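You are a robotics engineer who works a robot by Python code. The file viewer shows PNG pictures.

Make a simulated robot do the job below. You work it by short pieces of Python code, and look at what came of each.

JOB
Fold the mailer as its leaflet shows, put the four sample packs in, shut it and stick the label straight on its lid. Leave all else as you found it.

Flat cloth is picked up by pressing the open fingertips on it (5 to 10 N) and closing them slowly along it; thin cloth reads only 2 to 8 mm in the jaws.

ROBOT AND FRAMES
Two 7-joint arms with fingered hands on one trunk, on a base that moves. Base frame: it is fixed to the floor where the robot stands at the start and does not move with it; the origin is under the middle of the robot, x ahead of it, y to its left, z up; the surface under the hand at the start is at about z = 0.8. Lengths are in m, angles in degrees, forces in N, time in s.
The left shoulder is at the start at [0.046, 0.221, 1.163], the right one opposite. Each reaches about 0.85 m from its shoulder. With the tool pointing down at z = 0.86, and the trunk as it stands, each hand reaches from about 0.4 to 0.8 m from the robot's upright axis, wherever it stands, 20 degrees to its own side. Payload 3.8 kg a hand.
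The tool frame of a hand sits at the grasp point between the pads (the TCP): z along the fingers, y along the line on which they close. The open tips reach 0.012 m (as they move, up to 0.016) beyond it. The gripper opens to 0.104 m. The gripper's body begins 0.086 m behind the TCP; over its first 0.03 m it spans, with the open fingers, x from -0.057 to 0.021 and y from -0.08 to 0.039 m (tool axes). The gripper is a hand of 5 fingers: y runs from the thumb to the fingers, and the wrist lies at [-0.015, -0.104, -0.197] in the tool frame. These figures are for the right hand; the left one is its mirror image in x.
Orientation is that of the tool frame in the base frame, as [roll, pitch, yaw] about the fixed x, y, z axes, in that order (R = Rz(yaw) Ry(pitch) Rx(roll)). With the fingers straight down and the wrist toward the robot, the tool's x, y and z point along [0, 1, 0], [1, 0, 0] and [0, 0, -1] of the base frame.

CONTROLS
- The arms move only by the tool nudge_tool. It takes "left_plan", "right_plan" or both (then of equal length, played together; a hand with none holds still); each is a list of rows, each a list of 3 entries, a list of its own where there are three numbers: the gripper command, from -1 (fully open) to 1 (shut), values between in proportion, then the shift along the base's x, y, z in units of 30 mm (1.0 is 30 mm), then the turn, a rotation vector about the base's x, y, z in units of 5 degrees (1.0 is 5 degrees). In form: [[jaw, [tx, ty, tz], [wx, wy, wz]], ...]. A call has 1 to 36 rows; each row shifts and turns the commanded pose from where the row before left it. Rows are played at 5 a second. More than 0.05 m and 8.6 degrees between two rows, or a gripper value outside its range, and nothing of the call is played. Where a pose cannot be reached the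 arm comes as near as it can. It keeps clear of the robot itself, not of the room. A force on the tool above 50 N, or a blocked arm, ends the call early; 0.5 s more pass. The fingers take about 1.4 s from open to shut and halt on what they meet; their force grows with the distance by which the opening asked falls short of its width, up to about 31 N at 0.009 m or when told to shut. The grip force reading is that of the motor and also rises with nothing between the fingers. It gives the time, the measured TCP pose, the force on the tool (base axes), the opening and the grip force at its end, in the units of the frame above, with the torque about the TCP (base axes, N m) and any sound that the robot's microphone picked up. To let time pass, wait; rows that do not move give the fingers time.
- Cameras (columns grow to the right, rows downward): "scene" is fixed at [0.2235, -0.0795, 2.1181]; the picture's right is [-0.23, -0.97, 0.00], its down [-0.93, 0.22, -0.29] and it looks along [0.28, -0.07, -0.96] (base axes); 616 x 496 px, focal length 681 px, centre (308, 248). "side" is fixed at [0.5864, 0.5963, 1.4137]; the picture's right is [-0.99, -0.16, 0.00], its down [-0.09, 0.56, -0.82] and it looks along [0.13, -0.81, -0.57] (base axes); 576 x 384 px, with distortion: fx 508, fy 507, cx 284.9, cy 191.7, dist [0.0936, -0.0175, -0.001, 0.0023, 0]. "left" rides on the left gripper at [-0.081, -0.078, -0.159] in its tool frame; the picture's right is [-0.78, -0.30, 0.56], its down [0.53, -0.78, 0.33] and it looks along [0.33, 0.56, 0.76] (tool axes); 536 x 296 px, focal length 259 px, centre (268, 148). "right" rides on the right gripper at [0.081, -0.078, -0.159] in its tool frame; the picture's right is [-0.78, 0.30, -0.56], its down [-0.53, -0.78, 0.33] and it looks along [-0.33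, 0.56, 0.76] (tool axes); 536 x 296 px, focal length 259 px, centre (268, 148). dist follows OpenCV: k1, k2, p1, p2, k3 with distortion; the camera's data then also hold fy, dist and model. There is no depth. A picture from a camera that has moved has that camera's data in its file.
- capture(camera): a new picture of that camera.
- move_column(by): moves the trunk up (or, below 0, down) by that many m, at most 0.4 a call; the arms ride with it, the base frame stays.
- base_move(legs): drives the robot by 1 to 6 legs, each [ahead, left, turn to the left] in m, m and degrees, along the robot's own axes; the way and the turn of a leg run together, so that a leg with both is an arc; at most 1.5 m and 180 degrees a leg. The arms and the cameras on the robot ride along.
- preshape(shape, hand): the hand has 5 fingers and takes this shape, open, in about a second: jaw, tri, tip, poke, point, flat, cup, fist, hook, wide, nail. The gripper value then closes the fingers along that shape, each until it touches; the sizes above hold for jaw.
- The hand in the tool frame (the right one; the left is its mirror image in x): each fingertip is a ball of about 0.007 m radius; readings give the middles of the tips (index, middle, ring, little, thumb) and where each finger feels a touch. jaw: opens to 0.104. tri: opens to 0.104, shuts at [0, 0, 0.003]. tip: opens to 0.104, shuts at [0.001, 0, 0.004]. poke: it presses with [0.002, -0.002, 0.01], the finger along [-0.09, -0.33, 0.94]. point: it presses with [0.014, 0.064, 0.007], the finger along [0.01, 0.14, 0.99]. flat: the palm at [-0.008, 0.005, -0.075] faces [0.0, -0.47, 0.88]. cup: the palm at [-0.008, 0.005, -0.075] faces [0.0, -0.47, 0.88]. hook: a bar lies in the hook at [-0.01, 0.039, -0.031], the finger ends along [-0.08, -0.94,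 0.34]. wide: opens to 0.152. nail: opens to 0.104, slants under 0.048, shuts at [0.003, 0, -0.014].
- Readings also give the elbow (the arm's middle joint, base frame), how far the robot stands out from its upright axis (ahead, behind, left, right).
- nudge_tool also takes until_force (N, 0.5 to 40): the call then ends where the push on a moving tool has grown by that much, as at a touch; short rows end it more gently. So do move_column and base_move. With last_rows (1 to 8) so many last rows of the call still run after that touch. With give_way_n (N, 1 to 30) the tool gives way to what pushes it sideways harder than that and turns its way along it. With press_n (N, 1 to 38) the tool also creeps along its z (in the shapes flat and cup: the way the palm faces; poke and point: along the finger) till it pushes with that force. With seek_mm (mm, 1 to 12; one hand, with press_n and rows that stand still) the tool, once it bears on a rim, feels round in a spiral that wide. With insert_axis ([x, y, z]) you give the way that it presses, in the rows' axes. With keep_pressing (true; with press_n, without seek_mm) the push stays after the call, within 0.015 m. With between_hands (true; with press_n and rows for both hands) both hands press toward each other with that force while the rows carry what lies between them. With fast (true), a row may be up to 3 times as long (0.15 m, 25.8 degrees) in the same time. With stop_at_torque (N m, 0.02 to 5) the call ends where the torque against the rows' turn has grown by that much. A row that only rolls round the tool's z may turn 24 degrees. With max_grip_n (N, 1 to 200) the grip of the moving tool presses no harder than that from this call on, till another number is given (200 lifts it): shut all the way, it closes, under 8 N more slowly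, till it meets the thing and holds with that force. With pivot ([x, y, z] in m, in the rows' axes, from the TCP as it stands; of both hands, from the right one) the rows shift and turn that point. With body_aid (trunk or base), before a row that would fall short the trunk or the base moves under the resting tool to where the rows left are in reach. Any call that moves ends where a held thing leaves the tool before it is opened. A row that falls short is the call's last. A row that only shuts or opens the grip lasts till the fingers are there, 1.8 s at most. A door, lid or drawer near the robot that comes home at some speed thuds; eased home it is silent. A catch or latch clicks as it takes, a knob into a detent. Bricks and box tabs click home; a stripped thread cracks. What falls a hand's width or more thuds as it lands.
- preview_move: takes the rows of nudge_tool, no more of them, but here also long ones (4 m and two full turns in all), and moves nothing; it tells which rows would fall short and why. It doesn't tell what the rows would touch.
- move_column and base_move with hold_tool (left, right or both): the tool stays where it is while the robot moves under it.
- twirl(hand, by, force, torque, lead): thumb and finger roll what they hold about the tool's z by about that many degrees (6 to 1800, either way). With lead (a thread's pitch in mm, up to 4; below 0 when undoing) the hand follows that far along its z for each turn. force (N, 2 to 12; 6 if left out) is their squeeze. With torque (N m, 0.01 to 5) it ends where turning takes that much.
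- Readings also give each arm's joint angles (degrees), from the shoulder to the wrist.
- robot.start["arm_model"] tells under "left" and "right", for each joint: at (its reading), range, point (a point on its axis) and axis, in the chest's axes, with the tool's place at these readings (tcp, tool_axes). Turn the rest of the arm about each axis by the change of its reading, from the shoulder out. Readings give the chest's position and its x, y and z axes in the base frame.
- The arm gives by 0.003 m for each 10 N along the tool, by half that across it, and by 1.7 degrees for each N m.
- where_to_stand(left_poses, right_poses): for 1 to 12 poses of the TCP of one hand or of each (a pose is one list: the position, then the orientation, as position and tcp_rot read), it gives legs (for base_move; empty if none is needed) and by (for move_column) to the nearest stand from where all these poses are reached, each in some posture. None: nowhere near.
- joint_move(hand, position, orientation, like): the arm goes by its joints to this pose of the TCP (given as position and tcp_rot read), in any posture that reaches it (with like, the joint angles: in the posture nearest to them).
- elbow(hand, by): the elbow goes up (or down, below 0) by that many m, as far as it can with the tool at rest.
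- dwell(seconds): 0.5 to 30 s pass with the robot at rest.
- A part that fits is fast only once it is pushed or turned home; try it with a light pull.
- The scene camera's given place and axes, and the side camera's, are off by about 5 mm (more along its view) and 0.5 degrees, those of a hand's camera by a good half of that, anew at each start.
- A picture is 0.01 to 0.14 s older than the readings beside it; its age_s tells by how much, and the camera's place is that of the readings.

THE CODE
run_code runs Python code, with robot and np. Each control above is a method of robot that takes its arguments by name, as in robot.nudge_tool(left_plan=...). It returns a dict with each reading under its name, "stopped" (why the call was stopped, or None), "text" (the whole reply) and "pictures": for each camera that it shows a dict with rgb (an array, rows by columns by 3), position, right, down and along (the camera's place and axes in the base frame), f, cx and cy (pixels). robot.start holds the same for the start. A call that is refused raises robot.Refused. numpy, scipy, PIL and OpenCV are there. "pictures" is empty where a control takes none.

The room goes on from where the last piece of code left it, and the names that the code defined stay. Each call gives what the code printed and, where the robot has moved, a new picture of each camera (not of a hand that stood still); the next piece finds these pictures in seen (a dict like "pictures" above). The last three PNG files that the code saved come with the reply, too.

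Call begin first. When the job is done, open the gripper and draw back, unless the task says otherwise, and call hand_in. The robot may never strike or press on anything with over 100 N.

Request:
begin()

```text
The code runs in /workdir/runs/start0.
clock: 0.0
left_position: [0.4915, -0.0753, 0.9566]
left_tcp_rot: [180.0, 0.0, 89.9]
left_contact_force: [-0.9, 0.2, 0.4]
left_torque: [0.06, -0.02, 0.02]
left_opening: 0.1038
left_gripper_force: 0.1
left_shape: jaw
left_fingertips: [[-0.0057, 0.0582, 0.0026], [0.0112, 0.0593, 0.0046], [0.028, 0.0602, 0.0002], [0.0428, 0.0571, -0.019], [-0.0002, -0.0593, 0.0023]]
left_joint angles: [64.6, 6.3, -60.6, 100.7, 21.6, -104.8, 64.2]
left_elbow: [0.3047, 0.228, 1.0177]
right_position: [0.3556, -0.4669, 0.9277]
right_tcp_rot: [180.0, 0.1, 90.0]
right_contact_force: [-1.1, 0.0, 0.0]
right_torque: [0.0, 0.0, 0.04]
right_opening: 0.1038
right_gripper_force: 0.1
right_shape: jaw
right_fingertips: [[0.0057, 0.0584, 0.0038], [-0.0116, 0.0588, 0.0038], [-0.0271, 0.0595, 0.0003], [-0.0436, 0.0564, -0.0187], [0.0, -0.0586, 0.0025]]
right_joint angles: [4.6, 146.1, -48.3, 126.5, 69.1, 11.7, 55.6]
right_elbow: [0.0745, -0.4036, 1.3925]
trunk travel left (down, up): [-0.24, 0.216]
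robot x, y, heading: [0.0022, -0.0014, 0.1]
stands out: [0.567, 0.316, 0.295, 0.532]
chest position: [0.0058, 0.0009, 1.1684]
chest axes: [[0.9923, 0.0, -0.1239], [0.0, 1.0, 0.0001], [0.1239, -0.0001, 0.9923]]
at 0 s; pictures: scene, right, left, side
```

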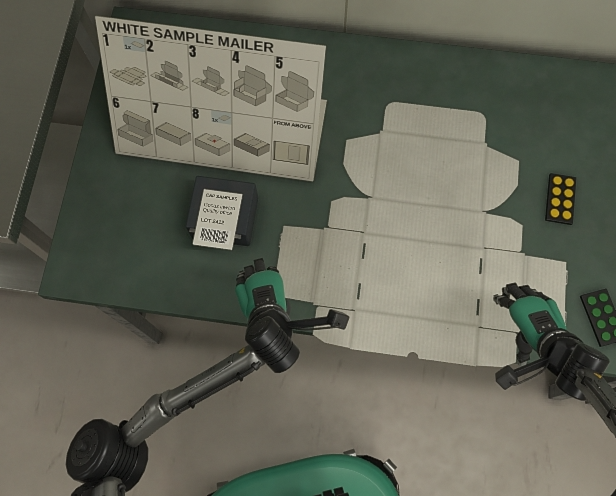

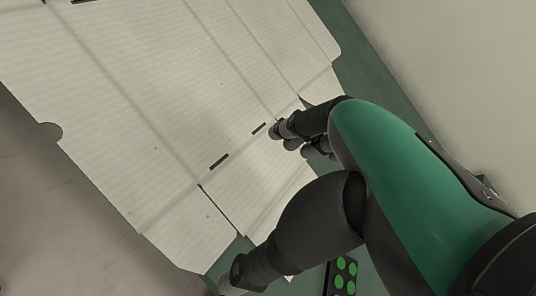

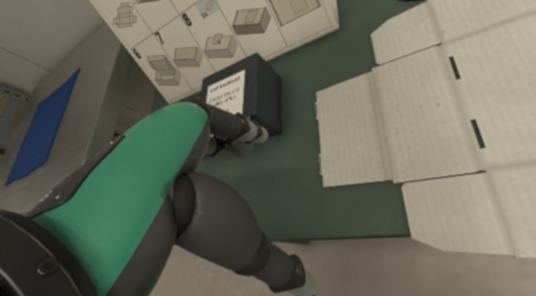

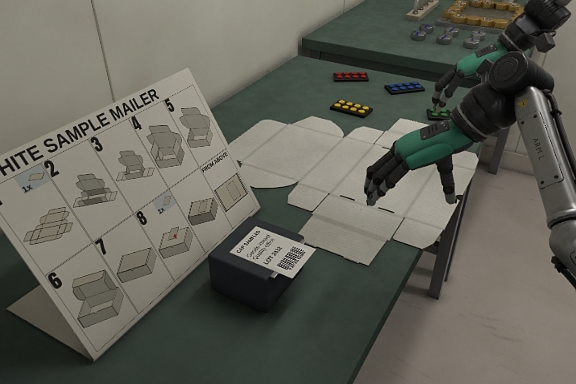

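```python
from PIL import Image
import os
print(os.getcwd(), os.listdir('.'))
print(robot.start.keys())
P=robot.start['pictures']
for k,v in P.items(): print(k,{a:b for a,b in v.items() if a!='rgb'})
def crop(pic,box,s,name):
    im=Image.fromarray(pic['rgb']).crop(box)
    im=im.resize((int(im.width*s),int(im.height*s)),Image.LANCZOS); im.save(name)
crop(P['scene'],(90,10,335,190),5,'a.png')
crop(P['side'],(0,60,270,370),4,'b.png')
crop(P['scene'],(265,85,616,385),4,'c.png')
print(robot.start['arm_model'])
print(robot.start['text'])
```

```text
/workdir/runs/start0 ['now.json', '.link', '.new', '.mark', '.shown', 'printed.txt', 'pics']
dict_keys(['stopped', 'text', 'clock', 'left_position', 'left_tcp_rot', 'left_contact_force', 'left_torque', 'left_opening', 'left_gripper_force', 'left_shape', 'left_fingertips', 'left_joint angles', 'left_elbow', 'right_position', 'right_tcp_rot', 'right_contact_force', 'right_torque', 'right_opening', 'right_gripper_force', 'right_shape', 'right_fingertips', 'right_joint angles', 'right_elbow', 'trunk travel left (down, up)', 'robot x, y, heading', 'stands out', 'chest position', 'chest axes', 'pictures', 'arm_model'])
scene {'position': array([ 0.2235, -0.0795,  2.1181]), 'right': array([-0.2347, -0.9721,  0.    ]), 'down': array([-0.9304,  0.2246, -0.2895]), 'along': array([ 0.2814, -0.068 , -0.9572]), 'f': 681.4, 'cx': 308.0, 'cy': 248.0, 'age_s': 0.096}
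right {'position': array([ 0.277 , -0.3853,  1.0864]), 'right': array([ 0.296 , -0.7765,  0.5562]), 'down': array([-0.7777, -0.534 , -0.3316]), 'along': array([ 0.5546, -0.3344, -0.762 ]), 'f': 258.9, 'cx': 268.0, 'cy': 148.0, 'age_s': 0.122}
left {'position': array([ 0.4149, -0.1563,  1.1166]), 'right': array([-0.298 , -0.7757, -0.5563]), 'down': array([-0.7765,  0.5359, -0.3315]), 'along': array([ 0.5553,  0.3331, -0.7621]), 'f': 258.9, 'cx': 268.0, 'cy': 148.0, 'age_s': 0.091}
side {'position': array([0.5864, 0.5963, 1.4137]), 'right': array([-0.9878, -0.1557,  0.    ]), 'down': array([-0.0886,  0.5623, -0.8222]), 'along': array([ 0.128 , -0.8122, -0.5692]), 'f': 508.0, 'cx': 284.9, 'cy': 191.7, 'fy': 507.0, 'dist': array([ 0.0936, -0.0175, -0.001 ,  0.0023,  0.    ]), 'model': 'radial', 'age_s': 0.118}
{'left': {'at': [64.6, 6.27, -60.55, 100.71, 21.55, -104.77, 64.23], 'range': [[-66.0, 170.0], [-23.0, 147.0], [-147.0, 147.0], [2.0, 144.0], [-164.0, 164.0], [-115.0, 115.0], [-172.0, 172.0]], 'point': [[0.0397, 0.1522, 0.0002], [0.0397, 0.2212, 0.0002], [0.1184, 0.2308, -0.0371], [0.3108, 0.2275, -0.1123], [0.3516, 0.1345, -0.0726], [0.3794, -0.0597, 0.0335], [0.4176, -0.0597, -0.006]], 'axis': [[0.0, -1.0, 0.0001], [0.4287, 0.0001, 0.9034], [-0.898, -0.1092, 0.4262], [-0.3248, -0.4887, -0.8097], [-0.1247, 0.8708, -0.4756], [-0.6465, -0.4349, -0.6268], [-0.696, -0.0002, 0.718]], 'slides': [False, False, False, False, False, False, False], 'tcp': [0.5074, -0.0746, -0.1493], 'tool_axes': [[-0.0002, 1.0, 0.0], [0.9923, 0.0002, 0.1237], [0.1237, 0.0, -0.9923]]}, 'right': {'at': [4.61, 146.12, -48.29, 126.5, 69.06, 11.66, 55.56], 'range': [[-66.0, 170.0], [-23.0, 147.0], [-147.0, 147.0], [2.0, 144.0], [-164.0, 164.0], [-115.0, 115.0], [-172.0, 172.0]], 'point': [[0.0397,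 -0.1519, 0.0003], [0.0397, -0.221, 0.0003], [0.0339, -0.2698, 0.0728], [0.0408, -0.4021, 0.2312], [0.1144, -0.4437, 0.1624], [0.2482, -0.4809, -0.0121], [0.2865, -0.4809, -0.0516]], 'axis': [[0.0, -1.0, 0.0001], [-0.9968, 0.0, -0.0805], [-0.0668, -0.5574, 0.8275], [0.7143, 0.5523, 0.4298], [0.5998, -0.1667, -0.7826], [0.5921, -0.5655, 0.5742], [0.6962, 0.0, -0.7179]], 'slides': [False, False, False, False, False, False, False], 'tcp': [0.3763, -0.4659, -0.1949], 'tool_axes': [[0.0, 1.0, 0.0], [0.9923, 0.0, 0.124], [0.124, 0.0, -0.9923]]}}
clock: 0.0
left_position: [0.4915, -0.0753, 0.9566]
left_tcp_rot: [180.0, 0.0, 89.9]
left_contact_force: [-0.9, 0.2, 0.4]
left_torque: [0.06, -0.02, 0.02]
left_opening: 0.1038
left_gripper_force: 0.1
left_shape: jaw
left_fingertips: [[-0.0057, 0.0582, 0.0026], [0.0112, 0.0593, 0.0046], [0.028, 0.0602, 0.0002], [0.0428, 0.0571, -0.019], [-0.0002, -0.0593, 0.0023]]
left_joint angles: [64.6, 6.3, -60.6, 100.7, 21.6, -104.8, 64.2]
left_elbow: [0.3047, 0.228, 1.0177]
right_position: [0.3556, -0.4669, 0.9277]
right_tcp_rot: [180.0, 0.1, 90.0]
right_contact_force: [-1.1, 0.0, 0.0]
right_torque: [0.0, 0.0, 0.04]
right_opening: 0.1038
right_gripper_force: 0.1
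right_shape: jaw
right_fingertips: [[0.0057, 0.0584, 0.0038], [-0.0116, 0.0588, 0.0038], [-0.0271, 0.0595, 0.0003], [-0.0436, 0.0564, -0.0187], [0.0, -0.0586, 0.0025]]
right_joint angles: [4.6, 146.1, -48.3, 126.5, 69.1, 11.7, 55.6]
right_elbow: [0.0745, -0.4036, 1.3925]
trunk travel left (down, up): [-0.24, 0.216]
robot x, y, heading: [0.0022, -0.0014, 0.1]
stands out: [0.567, 0.316, 0.295, 0.532]
chest position: [0.0058, 0.0009, 1.1684]
chest axes: [[0.9923, 0.0, -0.1239], [0.0, 1.0, 0.0001], [0.1239, -0.0001, 0.9923]]
at 0 s; pictures: a.png, b.png, c.png
```

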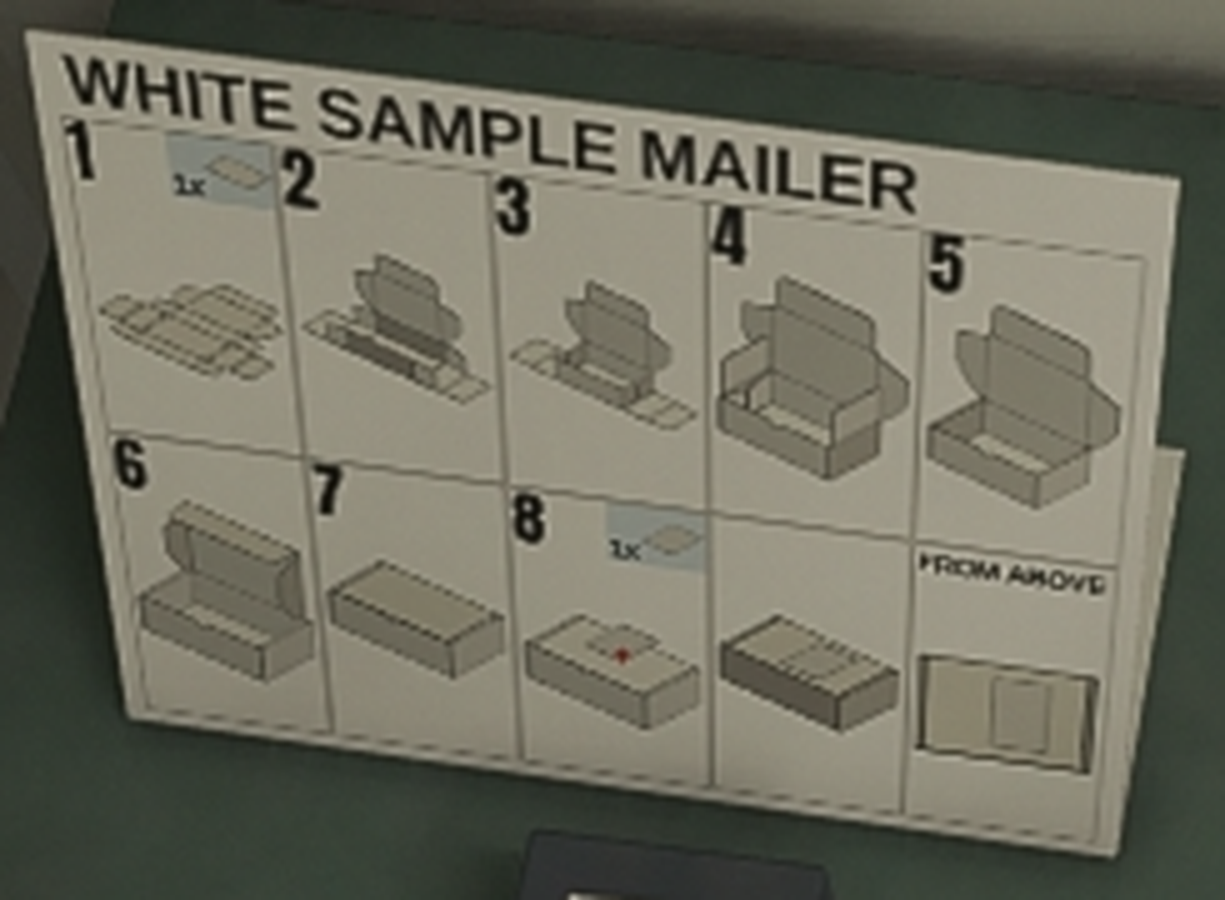

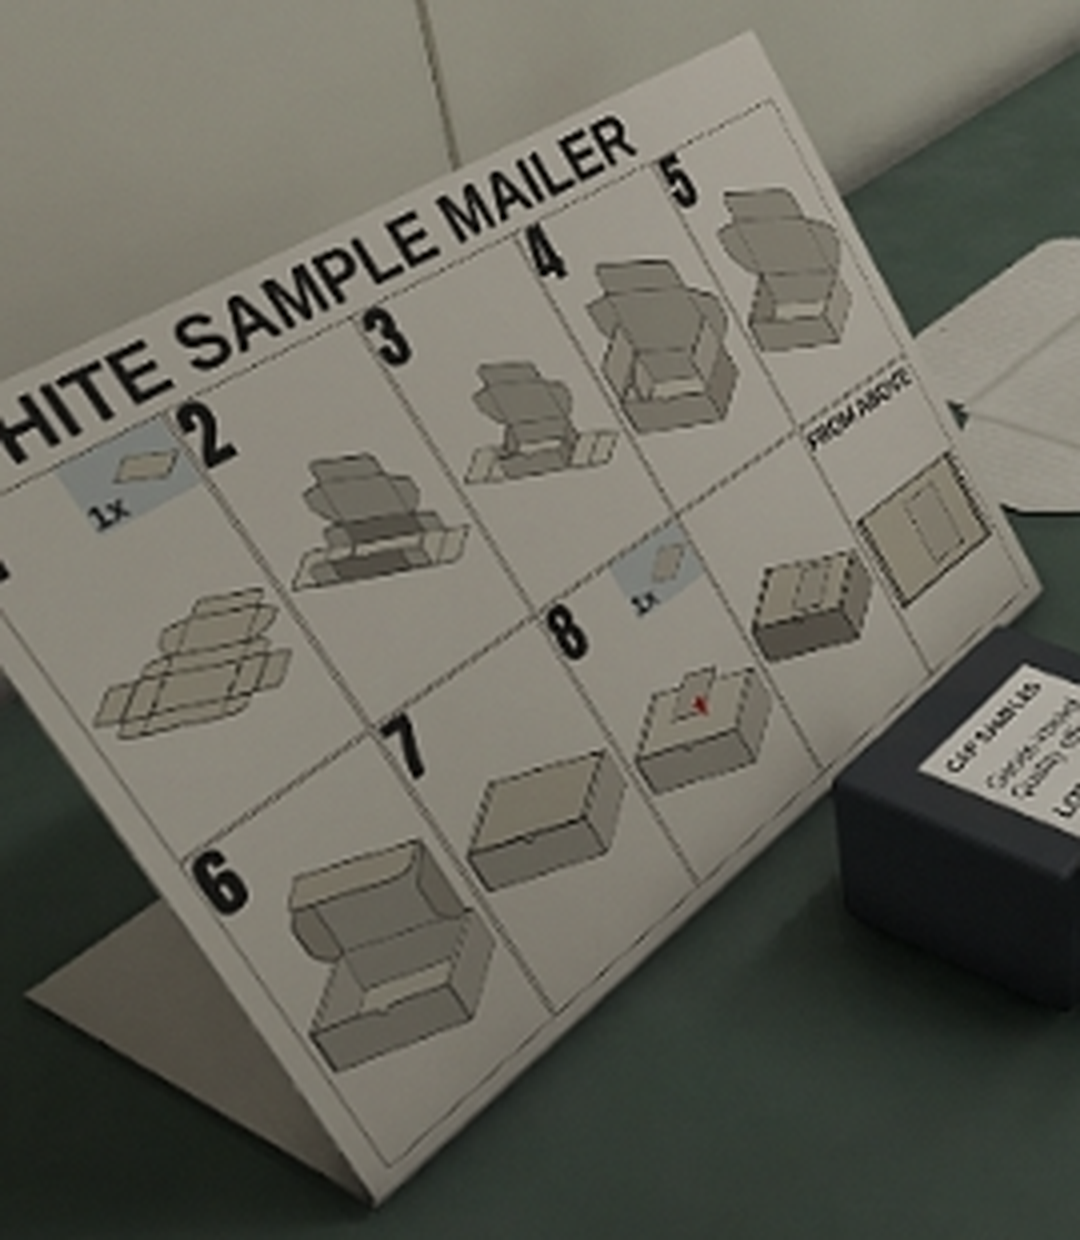

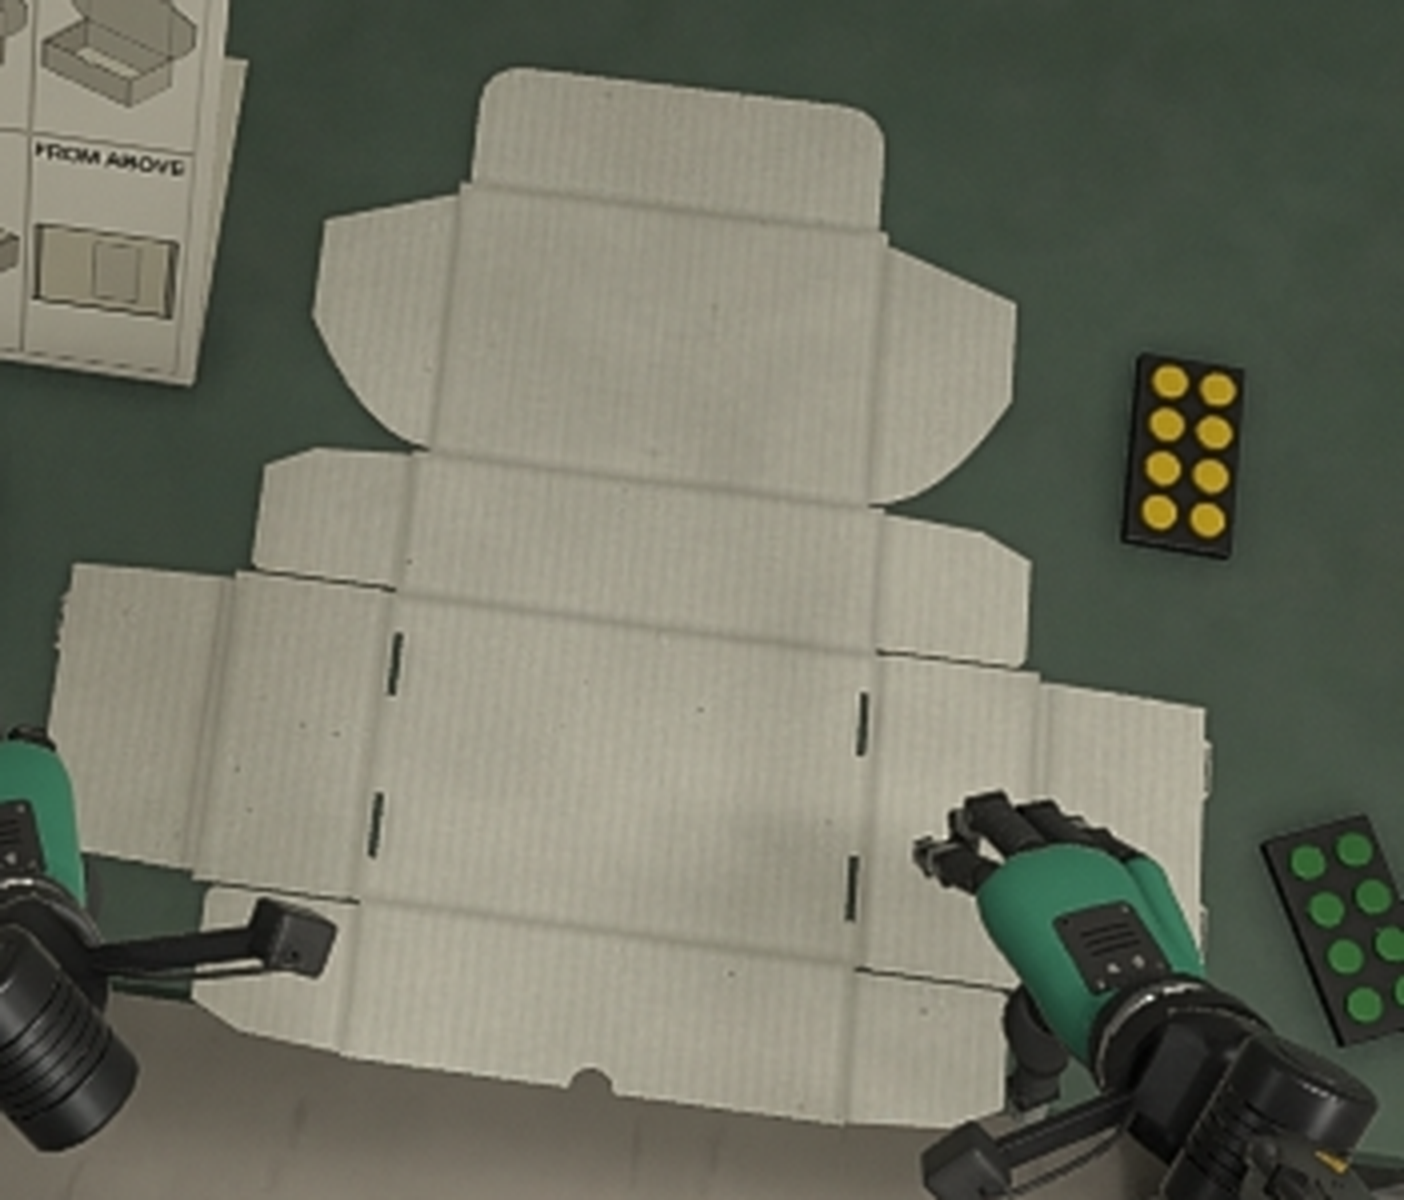

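```python
import cv2, time
from scipy.spatial.transform import Rotation as Rot
np.set_printoptions(precision=4,suppress=True,linewidth=160)
def camR(p): return np.array([p['right'],p['down'],p['along']])
def Kmat(p): return np.array([[p['f'],0,p['cx']],[0,p.get('fy',p['f']),p['cy']],[0,0,1.]])
def proj(p,X):
    X=np.atleast_2d(np.asarray(X,float)); c=(X-p['position'])@camR(p).T
    x=c[:,0]/c[:,2]; y=c[:,1]/c[:,2]
    if 'dist' in p:
        k1,k2,p1,p2,k3=p['dist']; r2=x*x+y*y; d=1+k1*r2+k2*r2**2+k3*r2**3
        x,y=x*d+2*p1*x*y+p2*(r2+2*x*x), y*d+p1*(r2+2*y*y)+2*p2*x*y
    uv=np.c_[p['f']*x+p['cx'],p.get('fy',p['f'])*y+p['cy']]
    uv[c[:,2]<=0]=-1e4
    return uv
def ray(p,uv):
    uv=np.array(uv,float).reshape(-1,1,2)
    n=cv2.undistortPoints(uv,Kmat(p),np.array(p.get('dist',np.zeros(5)),float)).reshape(-1,2)
    d=np.c_[n,np.ones(len(n))]@camR(p)
    return d/np.linalg.norm(d,axis=1,keepdims=True)
def back(p,uv,z):
    d=ray(p,uv); t=(z-p['position'][2])/d[:,2]
    return p['position']+d*t[:,None]
def tri(obs):
    A=np.zeros((3,3));b=np.zeros(3)
    for p,uv in obs:
        d=ray(p,uv)[0];M=np.eye(3)-np.outer(d,d);A+=M;b+=M@p['position']
    X=np.linalg.solve(A,b)
    return X,[np.round(proj(p,X)[0]-uv,1) for p,uv in obs]
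S=P['scene'];D=P['side']
pts={'tuckL':(385.5,103),'lidFL':(380.5,131),'lidFR':(486.7,143.3),'dustL1':(346.3,139.5),'dustL2':(343.5,164),'dustR1':(519.3,160.5),'dustR2':(518.3,185),
'lidBL':(372,197.5),'lidBR':(482.5,211.5),'baseBL':(364,233),'baseBR':(484,248),'baseFL':(355,310),'baseFR':(479,326.5),'frontL':(350.3,348),'frontR':(476.5,365.7),
'innerL_B':(283.5,226),'innerR_B':(566.3,262),'rollL_B':(324,228),'rollR_B':(524.5,253.3),'earBL':(328.3,225),'earBR':(521.5,251),'slotBL':(363.7,251),'slotFL':(359,291.3),'slotBR':(480.5,266),'slotFR':(478,307),'notch':(412.7,352)}
for k,v in pts.items(): print(k,back(S,v,0.8)[0])
print(tri([(S,(283.5,226)),(D,(298,240))]))
crop(D,(200,50,480,300),5,'a.png')
```

```text
tuckL [ 0.8898 -0.4126  0.8   ]
lidFL [ 0.828  -0.3845  0.8   ]
lidFR [ 0.7475 -0.5957  0.8   ]
dustL1 [ 0.8258 -0.3087  0.8   ]
dustL2 [ 0.7726 -0.2888  0.8   ]
dustR1 [ 0.6936 -0.6501  0.8   ]
dustR2 [ 0.6414 -0.6303  0.8   ]
lidBL [ 0.686  -0.3273  0.8   ]
lidBR [ 0.603 -0.54   0.8  ]
baseBL [ 0.6152 -0.2914  0.8   ]
baseBR [ 0.5275 -0.5189  0.8   ]
baseFL [ 0.4655 -0.2331  0.8   ]
baseFR [ 0.3769 -0.4602  0.8   ]
frontL [ 0.3953 -0.2053  0.8   ]
frontR [ 0.3055 -0.4323  0.8   ]
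innerL_B [ 0.6683 -0.1355  0.8   ]
innerR_B [ 0.4607 -0.6705  0.8   ]
rollL_B [ 0.6448 -0.2149  0.8   ]
rollR_B [ 0.4977 -0.5948  0.8   ]
earBL [ 0.649  -0.2249  0.8   ]
earBR [ 0.5037 -0.5905  0.8   ]
slotBL [ 0.5785 -0.2809  0.8   ]
slotFL [ 0.5001 -0.2504  0.8   ]
slotBR [ 0.4932 -0.5005  0.8   ]
slotFR [ 0.4144 -0.4701  0.8   ]
notch [ 0.3595 -0.3205  0.8   ]
(array([ 0.6744, -0.1364,  0.7904]), [array([-0. , -1.3]), array([1.3, 0.6])])
at 0 s; pictures: a.png
```

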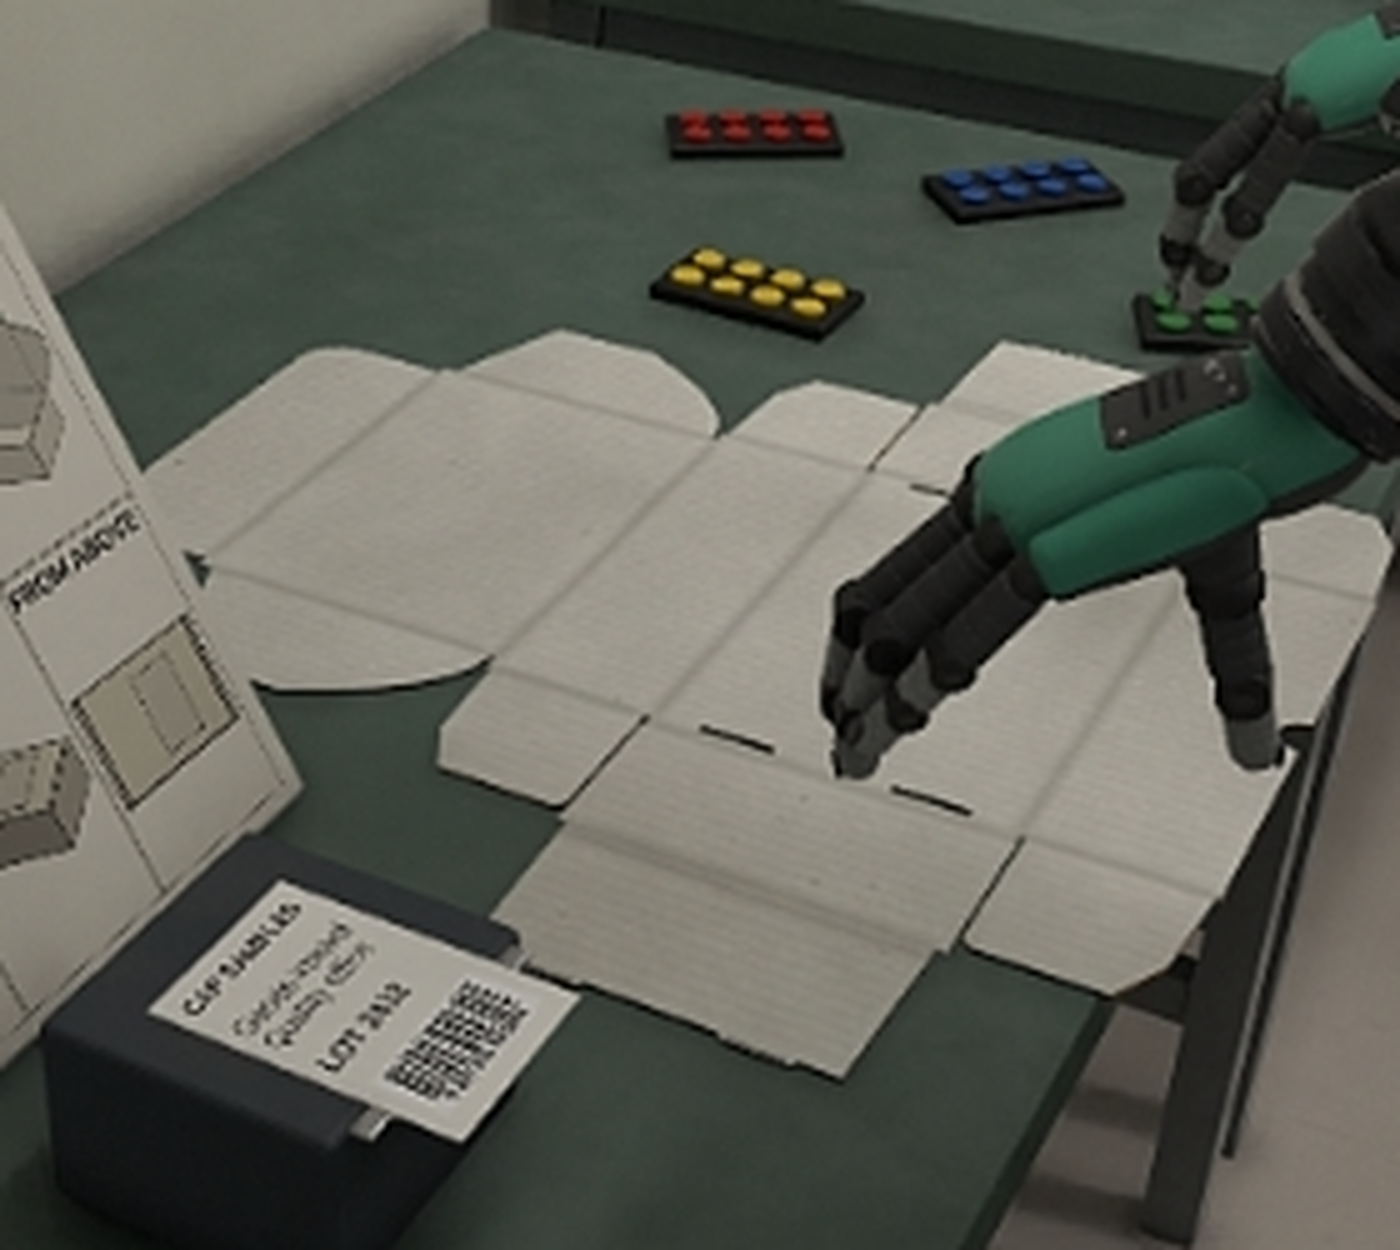

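```python
TH=np.radians(-21.2); O=np.array([0.4963,-0.3759,0.8])
RW=Rot.from_euler('z',TH).as_matrix()
def W2B(p): return O+np.asarray(p,float)@RW.T
def B2W(p): return (np.asarray(p,float)-O)@RW
last=dict(robot.start); grip={'left':-1.0,'right':-1.0}
def upd(r):
    for k,v in r.items():
        if k!='pictures': last[k]=v
    return r
def pose(h):
    return B2W(last[h+'_position']), RW.T@Rot.from_euler('xyz',last[h+'_tcp_rot'],degrees=True).as_matrix()
def rep(r=None,hands=('left','right')):
    if r is not None:
        if r.get('stopped'): print('STOPPED:',r['stopped'])
        for l in r['text'].split('\n'):
            key=l.split(':')[0]
            if not (key in ('clock','trunk travel left (down, up)','robot x, y, heading','stands out','chest position','chest axes') or any(key==hh+'_'+s for hh in ('left','right') for s in ('position','tcp_rot','contact_force','torque','opening','gripper_force','shape','fingertips','joint angles','elbow'))): print('  >',l)
    for h in hands:
        p,R=pose(h)
        print(h[0].upper(),'p',p,'z',np.round(R[:,2],2),'y',np.round(R[:,1],2),'F',np.round(np.array(last[h+'_contact_force'])@RW,1),'op',last[h+'_opening'],'gf',last[h+'_gripper_force'],'q',np.round(last[h+'_joint angles']).astype(int))
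def Rzy(z,y):
    z=np.array(z,float);z/=np.linalg.norm(z);y=np.array(y,float);y-=z*(y@z);y/=np.linalg.norm(y)
    return np.c_[np.cross(y,z),y,z]
def rv(ax,deg):
    ax=np.array(ax,float);return Rot.from_rotvec(ax/np.linalg.norm(ax)*np.radians(deg)).as_matrix()
def rows_for(h,wps,start=None,g=None):
    p0,R0=start if start is not None else pose(h); rows=[]
    for w in wps:
        p,R=w[0],w[1]; gg=w[2] if len(w)>2 else (grip[h] if g is None else g)
        dp=RW@(np.array(p)-p0)/0.03; dr=RW@Rot.from_matrix(R@R0.T).as_rotvec()*180/np.pi/5
        rows.append([float(gg),[float(x) for x in dp],[float(x) for x in dr]]); p0,R0=np.array(p),R
    return rows
def nsteps(a,b,step,rstep):
    ang=np.degrees(Rot.from_matrix(b[1]@a[1].T).magnitude())
    return max(1,int(np.ceil(np.linalg.norm(np.array(b[0])-a[0])/step-1e-6)),int(np.ceil(ang/rstep-1e-6)))
def interp(a,b,n):
    r=Rot.from_matrix(b[1]@a[1].T).as_rotvec()
    return [(np.array(a[0])+(np.array(b[0])-a[0])*i/n,Rot.from_rotvec(r*i/n).as_matrix()@a[1]) for i in range(1,n+1)]
def fill(h,t,cur):
    if t is None: return cur
    if isinstance(t,tuple) and len(t)==2: return (cur[0] if t[0] is None else np.array(t[0],float),cur[1] if t[1] is None else t[1])
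    return (np.array(t,float),cur[1])
def plan(L=None,R=None,step=0.03,rstep=7):
    T={h:(t if isinstance(t,list) else [t]) for h,t in (('left',L),('right',R)) if t is not None}
    cur={h:pose(h) for h in T}; W={h:[] for h in T}
    for i in range(max(len(t) for t in T.values())):
        nx={h:fill(h,T[h][i] if i<len(T[h]) else None,cur[h]) for h in T}
        n=max(nsteps(cur[h],nx[h],step,rstep) for h in T)
        for h in T: W[h]+=interp(cur[h],nx[h],n)
        cur=nx
    return {h:rows_for(h,W[h]) for h in T}
def go(L=None,R=None,step=0.03,rstep=7,quiet=False,hold=0,**kw):
    rows=plan(L,R,step,rstep)
    for h in rows: rows[h]+=[[grip[h],[0,0,0],[0,0,0]]]*hold
    n=len(next(iter(rows.values())))
    for i in range(0,n,36):
        r=upd(robot.nudge_tool(**{h+'_plan':rows[h][i:i+36] for h in rows},**kw))
        if r['stopped']: break
    if not quiet or r['stopped']: rep(r,tuple(rows))
    return r
def prev(L=None,R=None,step=0.05,rstep=8.5):
    rows=plan(L,R,step,rstep)
    if len(next(iter(rows.values())))>36: rows=plan(L,R,0.15,25)
    r=robot.preview_move(**{h+'_plan':rows[h] for h in rows}); print(r['text']); return r
def setg(h,g,n=2,**kw):
    grip[h]=g; r=upd(robot.nudge_tool(**{h+'_plan':[[g,[0,0,0],[0,0,0]]]*n},**kw)); rep(r,(h,)); return r
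def cap(c): return robot.capture(camera=c)['pictures'][c]
def ortho(p,z=0,u=(-0.22,0.44),v=(-0.42,0.42),ppm=1500,name=None,grid=0.05):
    us=np.arange(u[1],u[0],-1/ppm);vs=np.arange(v[1],v[0],-1/ppm)
    U,V=np.meshgrid(us,vs,indexing='ij')
    uv=proj(p,W2B(np.c_[U.ravel(),V.ravel(),np.full(U.size,z)])).reshape(U.shape+(2,)).astype(np.float32)
    im=cv2.remap(np.ascontiguousarray(p['rgb']),uv[...,0]-0.5,uv[...,1]-0.5,cv2.INTER_CUBIC)
    if grid:
        for a in np.arange(np.ceil(u[0]/grid)*grid,u[1],grid):
            y=int((u[1]-a)*ppm); cv2.putText(im,'%.2f'%a,(0,y),0,0.4,(255,255,0),1)
            for b in np.arange(np.ceil(v[0]/grid)*grid,v[1],grid):
                x=int((v[1]-b)*ppm); cv2.drawMarker(im,(x,y),(255,0,0),0,7,1)
        for b in np.arange(np.ceil(v[0]/grid)*grid,v[1],grid): cv2.putText(im,'%.2f'%b,(int((v[1]-b)*ppm)-15,12),0,0.4,(255,255,0),1)
    if name: Image.fromarray(im).save(name)
    return im
rep()
r=go(L=pose('left')[0]+[0,0.0,0.08],R=pose('right')[0]+[0,0,0.11])
ortho(S,name='a.png')
```

```text
L p [-0.1132  0.2785  0.1566] z [ 0.  0. -1.] y [0.93 0.36 0.  ] F [-0.9 -0.1  0.4] op 0.1038 gf 0.1 q [  65    6  -61  101   22 -105   64]
R p [-0.0983 -0.1357  0.1277] z [ 0. -0. -1.] y [0.93 0.36 0.  ] F [-1.  -0.4  0. ] op 0.1038 gf 0.1 q [  5 146 -48 126  69  12  56]
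  > left joints allow a turn about the tool's z of: [160.0, -90.0]
  > right joints allow a turn about the tool's z of: [0.0, -110.0]
L p [-0.1137  0.2787  0.2383] z [ 0.  0. -1.] y [0.93 0.36 0.  ] F [ 0.5 -0.7  0.1] op 0.1035 gf 0.1 q [  83    8  -65   99   40 -107   71]
R p [-0.0979 -0.1352  0.2389] z [ 0. -0. -1.] y [0.93 0.36 0.  ] F [-0.9  0.8  0.4] op 0.1035 gf 0.1 q [ 31 147 -46 125 -31  24 155]
at 2 s; pictures: scene, right, left, side, a.png
```

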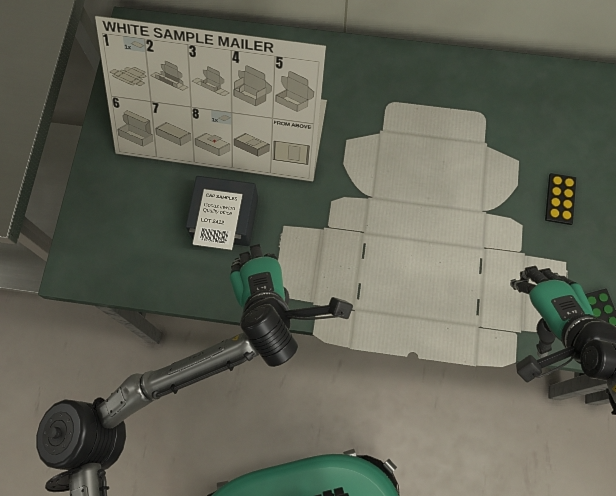

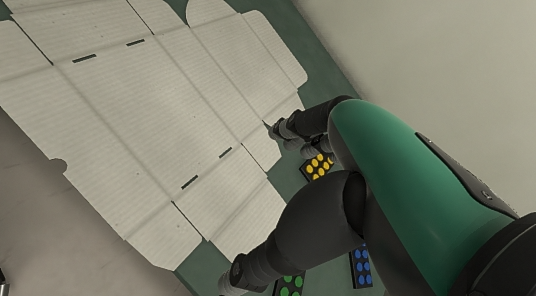

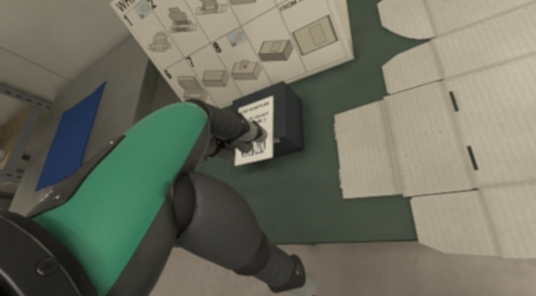

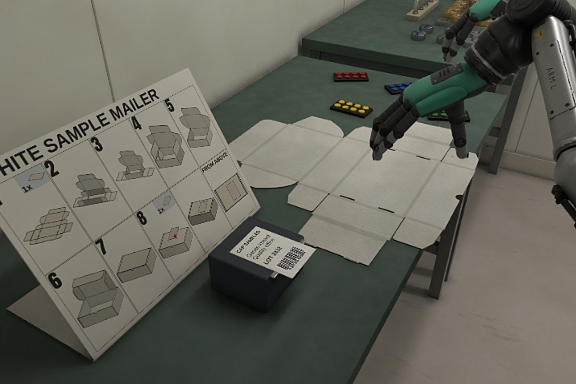

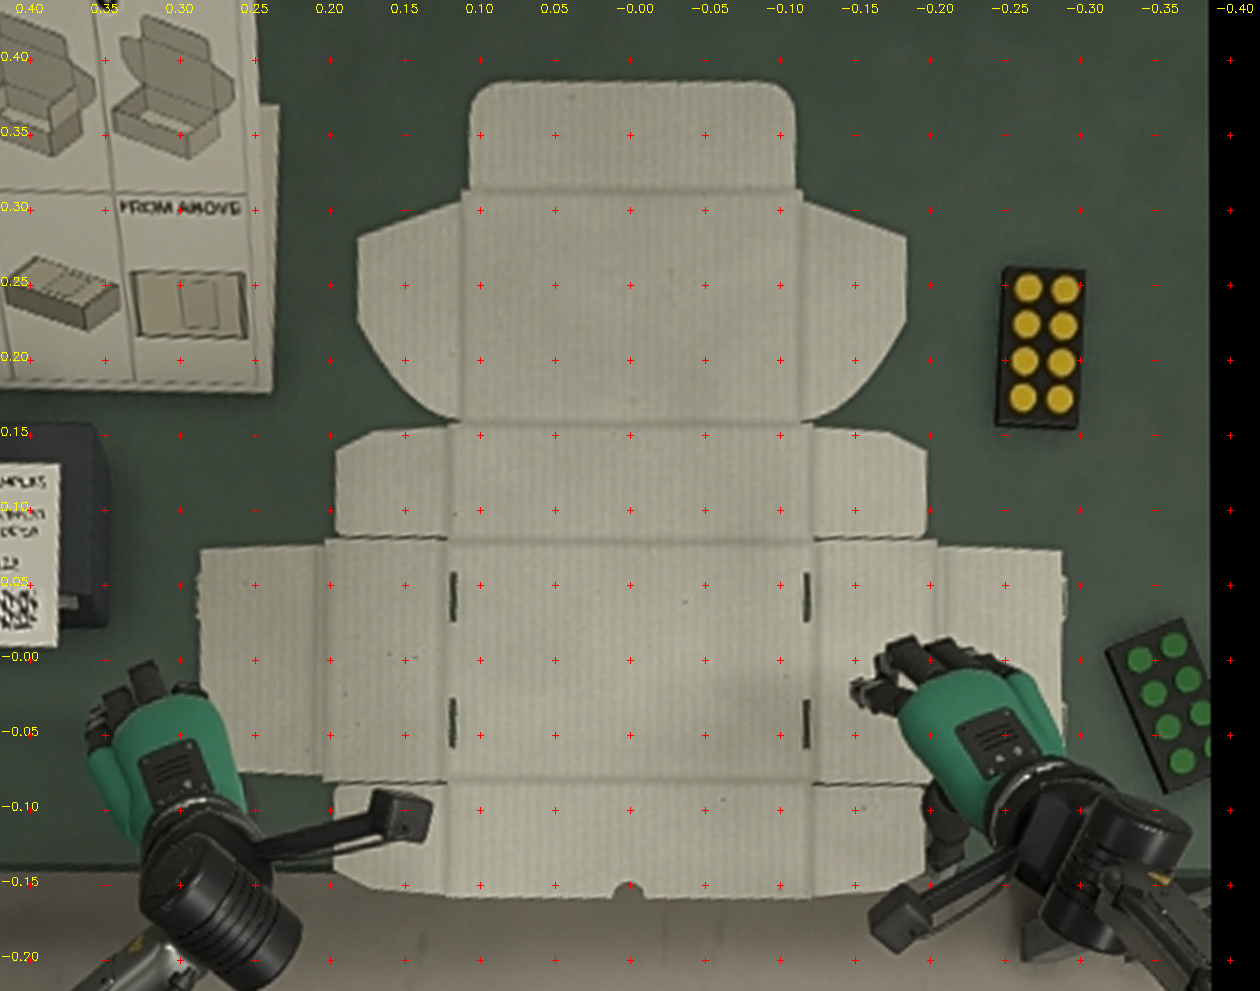

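```python
r=upd(robot.base_move(legs=[[0,0,-21.3],[0.05,-0.17,0]])); rep(r); print(last['robot x, y, heading'],last['stands out'],last['chest position'],last['chest axes'])
print(B2W(last['robot x, y, heading'][:2]+[0.8]))
```

```text
L p [-0.0579 -0.0688  0.2375] z [-0. -0. -1.] y [ 1.  0. -0.] F [ 0.  -0.1  1.2] op 0.1035 gf 0.1 q [  83    8  -64   99   40 -107   71]
R p [-0.1917 -0.461   0.2391] z [ 0. -0. -1.] y [1. 0. 0.] F [ 0.3  0.6 -0.3] op 0.1035 gf 0.1 q [ 32 147 -46 125 -31  24 155]
[-0.0166, -0.1781, -21.2] [0.567, 0.369, 0.364, 0.527] [-0.0079, -0.1747, 1.1681] [[0.9265, -0.3559, -0.1225], [0.3583, 0.9336, -0.0024], [0.1152, -0.0416, 0.9925]]
[-0.5497 -0.0011  0.    ]
at 4 s; pictures: scene, right, left, side
```

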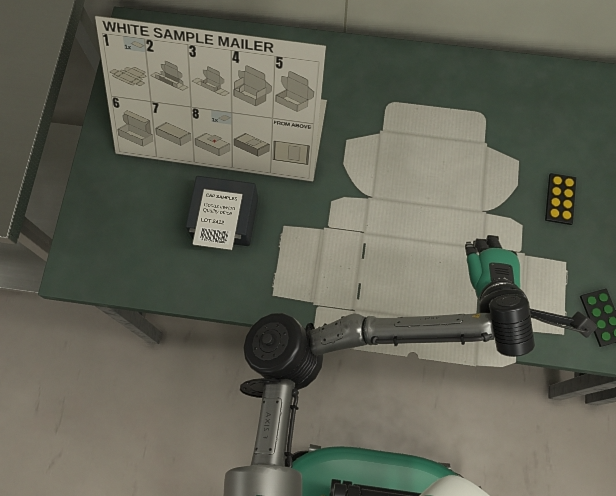

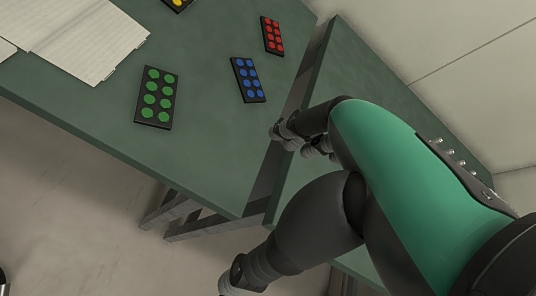

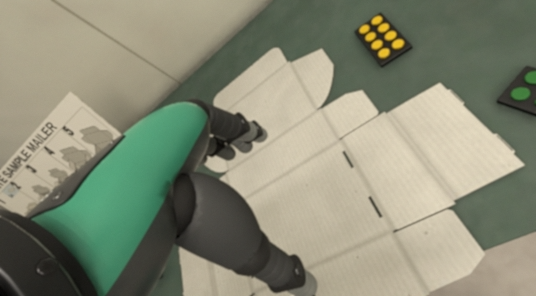

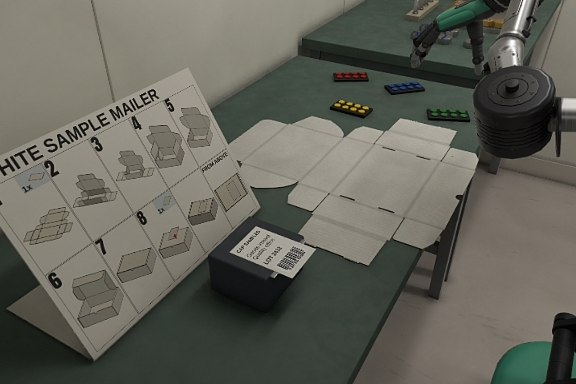

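```python
from scipy.optimize import least_squares
AM=robot.start['arm_model']
def chest():
    return B2W(last['chest position']), RW.T@np.array(last['chest axes']).T
def rodr(a,t):
    K=np.array([[0,-a[2],a[1]],[a[2],0,-a[0]],[-a[1],a[0],0]]);return np.eye(3)+np.sin(t)*K+(1-np.cos(t))*K@K
_A={h:(np.array(AM[h]['at']),np.array(AM[h]['point']),np.array([np.array(a)/np.linalg.norm(a) for a in AM[h]['axis']]),np.array(AM[h]['tcp']),np.array(AM[h]['tool_axes']).T,np.array(AM[h]['range'])) for h in AM}
def fk(h,q,ch=None):
    at,pt,ax,tcp,TA,rg=_A[h]; t,R=ch if ch is not None else chest(); t=t.copy();R=R.copy(); J=[];AX=[]
    for i in range(7):
        J.append(R@pt[i]+t); AX.append(R@ax[i]); Ri=rodr(ax[i],np.radians(q[i]-at[i]))
        t=t+R@(pt[i]-Ri@pt[i]); R=R@Ri
    return R@tcp+t,R@TA,np.array(J),np.array(AX)
def ik(h,p,R,q0,ch=None,it=60,m=3):
    rg=_A[h][5]; q=np.clip(np.array(q0,float),rg[:,0]+m,rg[:,1]-m); ch=ch if ch is not None else chest()
    for k in range(it):
        pp,RR,J,AX=fk(h,q,ch)
        e=np.r_[p-pp,0.25*Rot.from_matrix(R@RR.T).as_rotvec()]
        if np.linalg.norm(e)<3e-4: break
        Jm=np.r_[np.cross(AX,pp-J).T,0.25*AX.T]
        for _ in range(3):
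            dq=np.degrees(Jm.T@np.linalg.solve(Jm@Jm.T+1e-4*np.eye(6),e))
            bad=((q<=rg[:,0]+m+1e-6)&(dq<0))|((q>=rg[:,1]-m-1e-6)&(dq>0))
            if not bad.any(): break
            Jm[:,bad]=0
        dq*=min(1,25/max(1e-9,np.abs(dq).max()))
        q=np.clip(q+dq,rg[:,0]+m,rg[:,1]-m)
    return q,np.linalg.norm(e)
def iks(h,p,R,n=40,ch=None,show=6):
    rg=_A[h][5]; out=[]; rs=np.random.RandomState(0); p=np.array(p,float)
    for i in range(n):
        q,e=ik(h,p,R,rs.uniform(rg[:,0]*0.8,rg[:,1]*0.8),ch)
        if e<1e-3 and all(np.abs(q-o[1]).max()>20 for o in out): out.append((np.minimum(q-rg[:,0],rg[:,1]-q).min(),q))
    out.sort(key=lambda o:-o[0])
    for mm,q in out[:show]:
        J=fk(h,q,ch)[2]; print(int(mm),np.round(q).astype(int),'elbow',np.round(J[3],2),'wrist',np.round(J[5],2))
    if not out and show: print('no ik')
    return [o[1] for o in out]
for h in ('left','right'):
    p,R,J,AX=fk(h,last[h+'_joint angles']); print(p-pose(h)[0],np.degrees(Rot.from_matrix(R@pose(h)[1].T).magnitude())); print((J-p)@R); print(AX@R)
DOWN=Rzy([0,0,-1],[1,0,0])
iks('left',[-0.1,0.2,0.15],DOWN); iks('right',[-0.1,-0.2,0.15],DOWN)
print(chest())
```

```text
[0.001  0.0008 0.0001] 0.11976182494797871
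[[ 0.2278 -0.446  -0.1254]
 [ 0.2968 -0.4459 -0.1253]
 [ 0.3091 -0.3618 -0.1038]
 [ 0.3115 -0.1589 -0.0649]
 [ 0.2166 -0.1217 -0.1035]
 [ 0.0149 -0.1044 -0.1972]
 [ 0.0149 -0.0714 -0.1533]]
[[-1.     -0.0015 -0.0016]
 [ 0.0014  0.2484 -0.9687]
 [-0.1408 -0.959  -0.2463]
 [-0.4273 -0.1654  0.8889]
 [ 0.9041 -0.0776  0.4202]
 [-0.3289 -0.7542  0.5684]
 [-0.     -0.6019 -0.7987]]
[-0.0002  0.0007  0.0003] 0.07766547331590863
[[ 0.3145 -0.3099 -0.1257]
 [ 0.2454 -0.3099 -0.1256]
 [ 0.1972 -0.34   -0.1922]
 [ 0.0666 -0.3871 -0.3452]
 [ 0.0245 -0.2932 -0.3094]
 [-0.015  -0.1045 -0.1973]
 [-0.015  -0.0714 -0.1533]]
[[-1.      0.0004  0.0003]
 [-0.0002 -0.9106  0.4135]
 [-0.5508 -0.345  -0.7601]
 [ 0.5746  0.5036 -0.6452]
 [-0.1772  0.8462  0.5028]
 [ 0.9034  0.3425 -0.2581]
 [-0.      0.6019  0.7988]]
10 [ 34  49 -25 134  37 -96  46] elbow [-0.39  0.44  0.2 ] wrist [-0.2   0.21  0.35]
10 [-28 127  28 134  61 -49  86] elbow [-0.37  0.45  0.5 ] wrist [-0.2   0.21  0.35]
10 [  78   70  -73  134 -129   77 -115] elbow [-0.38  0.49  0.33] wrist [-0.2   0.21  0.35]
10 [ 120   68 -118  134 -124   66 -106] elbow [-0.38  0.49  0.4 ] wrist [-0.2   0.21  0.35]
10 [  36   52  -28  134 -141   94 -131] elbow [-0.39  0.45  0.21] wrist [-0.2   0.21  0.35]
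6 [  22   17   -8  134   13 -109   18] elbow [-0.4   0.31  0.1 ] wrist [-0.2   0.21  0.35]
10 [ 118   72 -116  134 -124   66 -109] elbow [-0.39 -0.48  0.4 ] wrist [-0.2  -0.21  0.35]
10 [  56   69  -51  134 -131   80 -120] elbow [-0.39 -0.48  0.3 ] wrist [-0.2  -0.22  0.35]
10 [  33   54  -25  134 -140   92 -132] elbow [-0.4  -0.45  0.22] wrist [-0.2  -0.21  0.35]
10 [ 30  49 -20 134  37 -95  44] elbow [-0.4  -0.43  0.19] wrist [-0.2  -0.21  0.35]
10 [-26 125  26 134  61 -49  84] elbow [-0.38 -0.45  0.5 ] wrist [-0.2  -0.21  0.35]
6 [  21   19   -6  134   16 -108   18] elbow [-0.41 -0.31  0.1 ] wrist [-0.2  -0.22  0.35]
(array([-0.5428,  0.0053,  0.3681]), array([[ 0.9925, -0.0036,  0.1224],
       [ 0.0032,  1.    ,  0.0029],
       [-0.1225, -0.0024,  0.9925]]))
at 4 s; pictures: none, as the robot has not moved
```

```python
def avg(c,n=6):
    ps=[cap(c) for i in range(n)]; p=dict(ps[-1]); p['rgb']=np.clip(np.mean([q['rgb'].astype(float) for q in ps],0),0,255).astype(np.uint8); return p
S1=avg('scene');D1=avg('side')
c_s={'TR':(326,46),'BR':(313.6,181.4),'BL':(115.8,153.6)}; c_d={'TR':(188,67.6),'BR':(260.6,207.2),'BL':(94,362)}
LC={}
for k in c_s:
    X,e=tri([(S1,np.array(c_s[k])-0.5),(D1,np.array(c_d[k])-0.5)]); LC[k]=X; print(k,B2W(X),e)
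def rect(p,o,ex,ey,a,b,ppm):
    A,B=np.meshgrid(np.arange(a[0],a[1],1/ppm),np.arange(b[1],b[0],-1/ppm))
    X=o+A.ravel()[:,None]*ex+B.ravel()[:,None]*ey
    uv=proj(p,X).reshape(A.shape+(2,)).astype(np.float32)
    return cv2.remap(np.ascontiguousarray(p['rgb']),uv[...,0],uv[...,1],cv2.INTER_CUBIC)
ex=LC['BR']-LC['BL'];ex/=np.linalg.norm(ex);ey=LC['TR']-LC['BR'];ey-=ex*(ey@ex);ey/=np.linalg.norm(ey)
a=rect(S1,LC['BR'],ex,ey,(-0.27,0.01),(0,0.13),5000);b=rect(D1,LC['BR'],ex,ey,(-0.27,0.01),(0,0.13),5000)
Image.fromarray(np.clip(np.vstack([a,b])*1.5,0,255).astype(np.uint8)).save('a.png')
```

```text
TR [0.3392 0.2419 0.2619] [array([-1. , -3.5]), array([3.1, 1.8])]
BR [ 0.1887  0.2415 -0.0035] [array([-0.4, -3.4]), array([3.2, 1.5])]
BL [ 0.1981  0.6684 -0.0092] [array([-1. , -3.3]), array([4.9, 1.9])]
at 4 s; pictures: a.png
```

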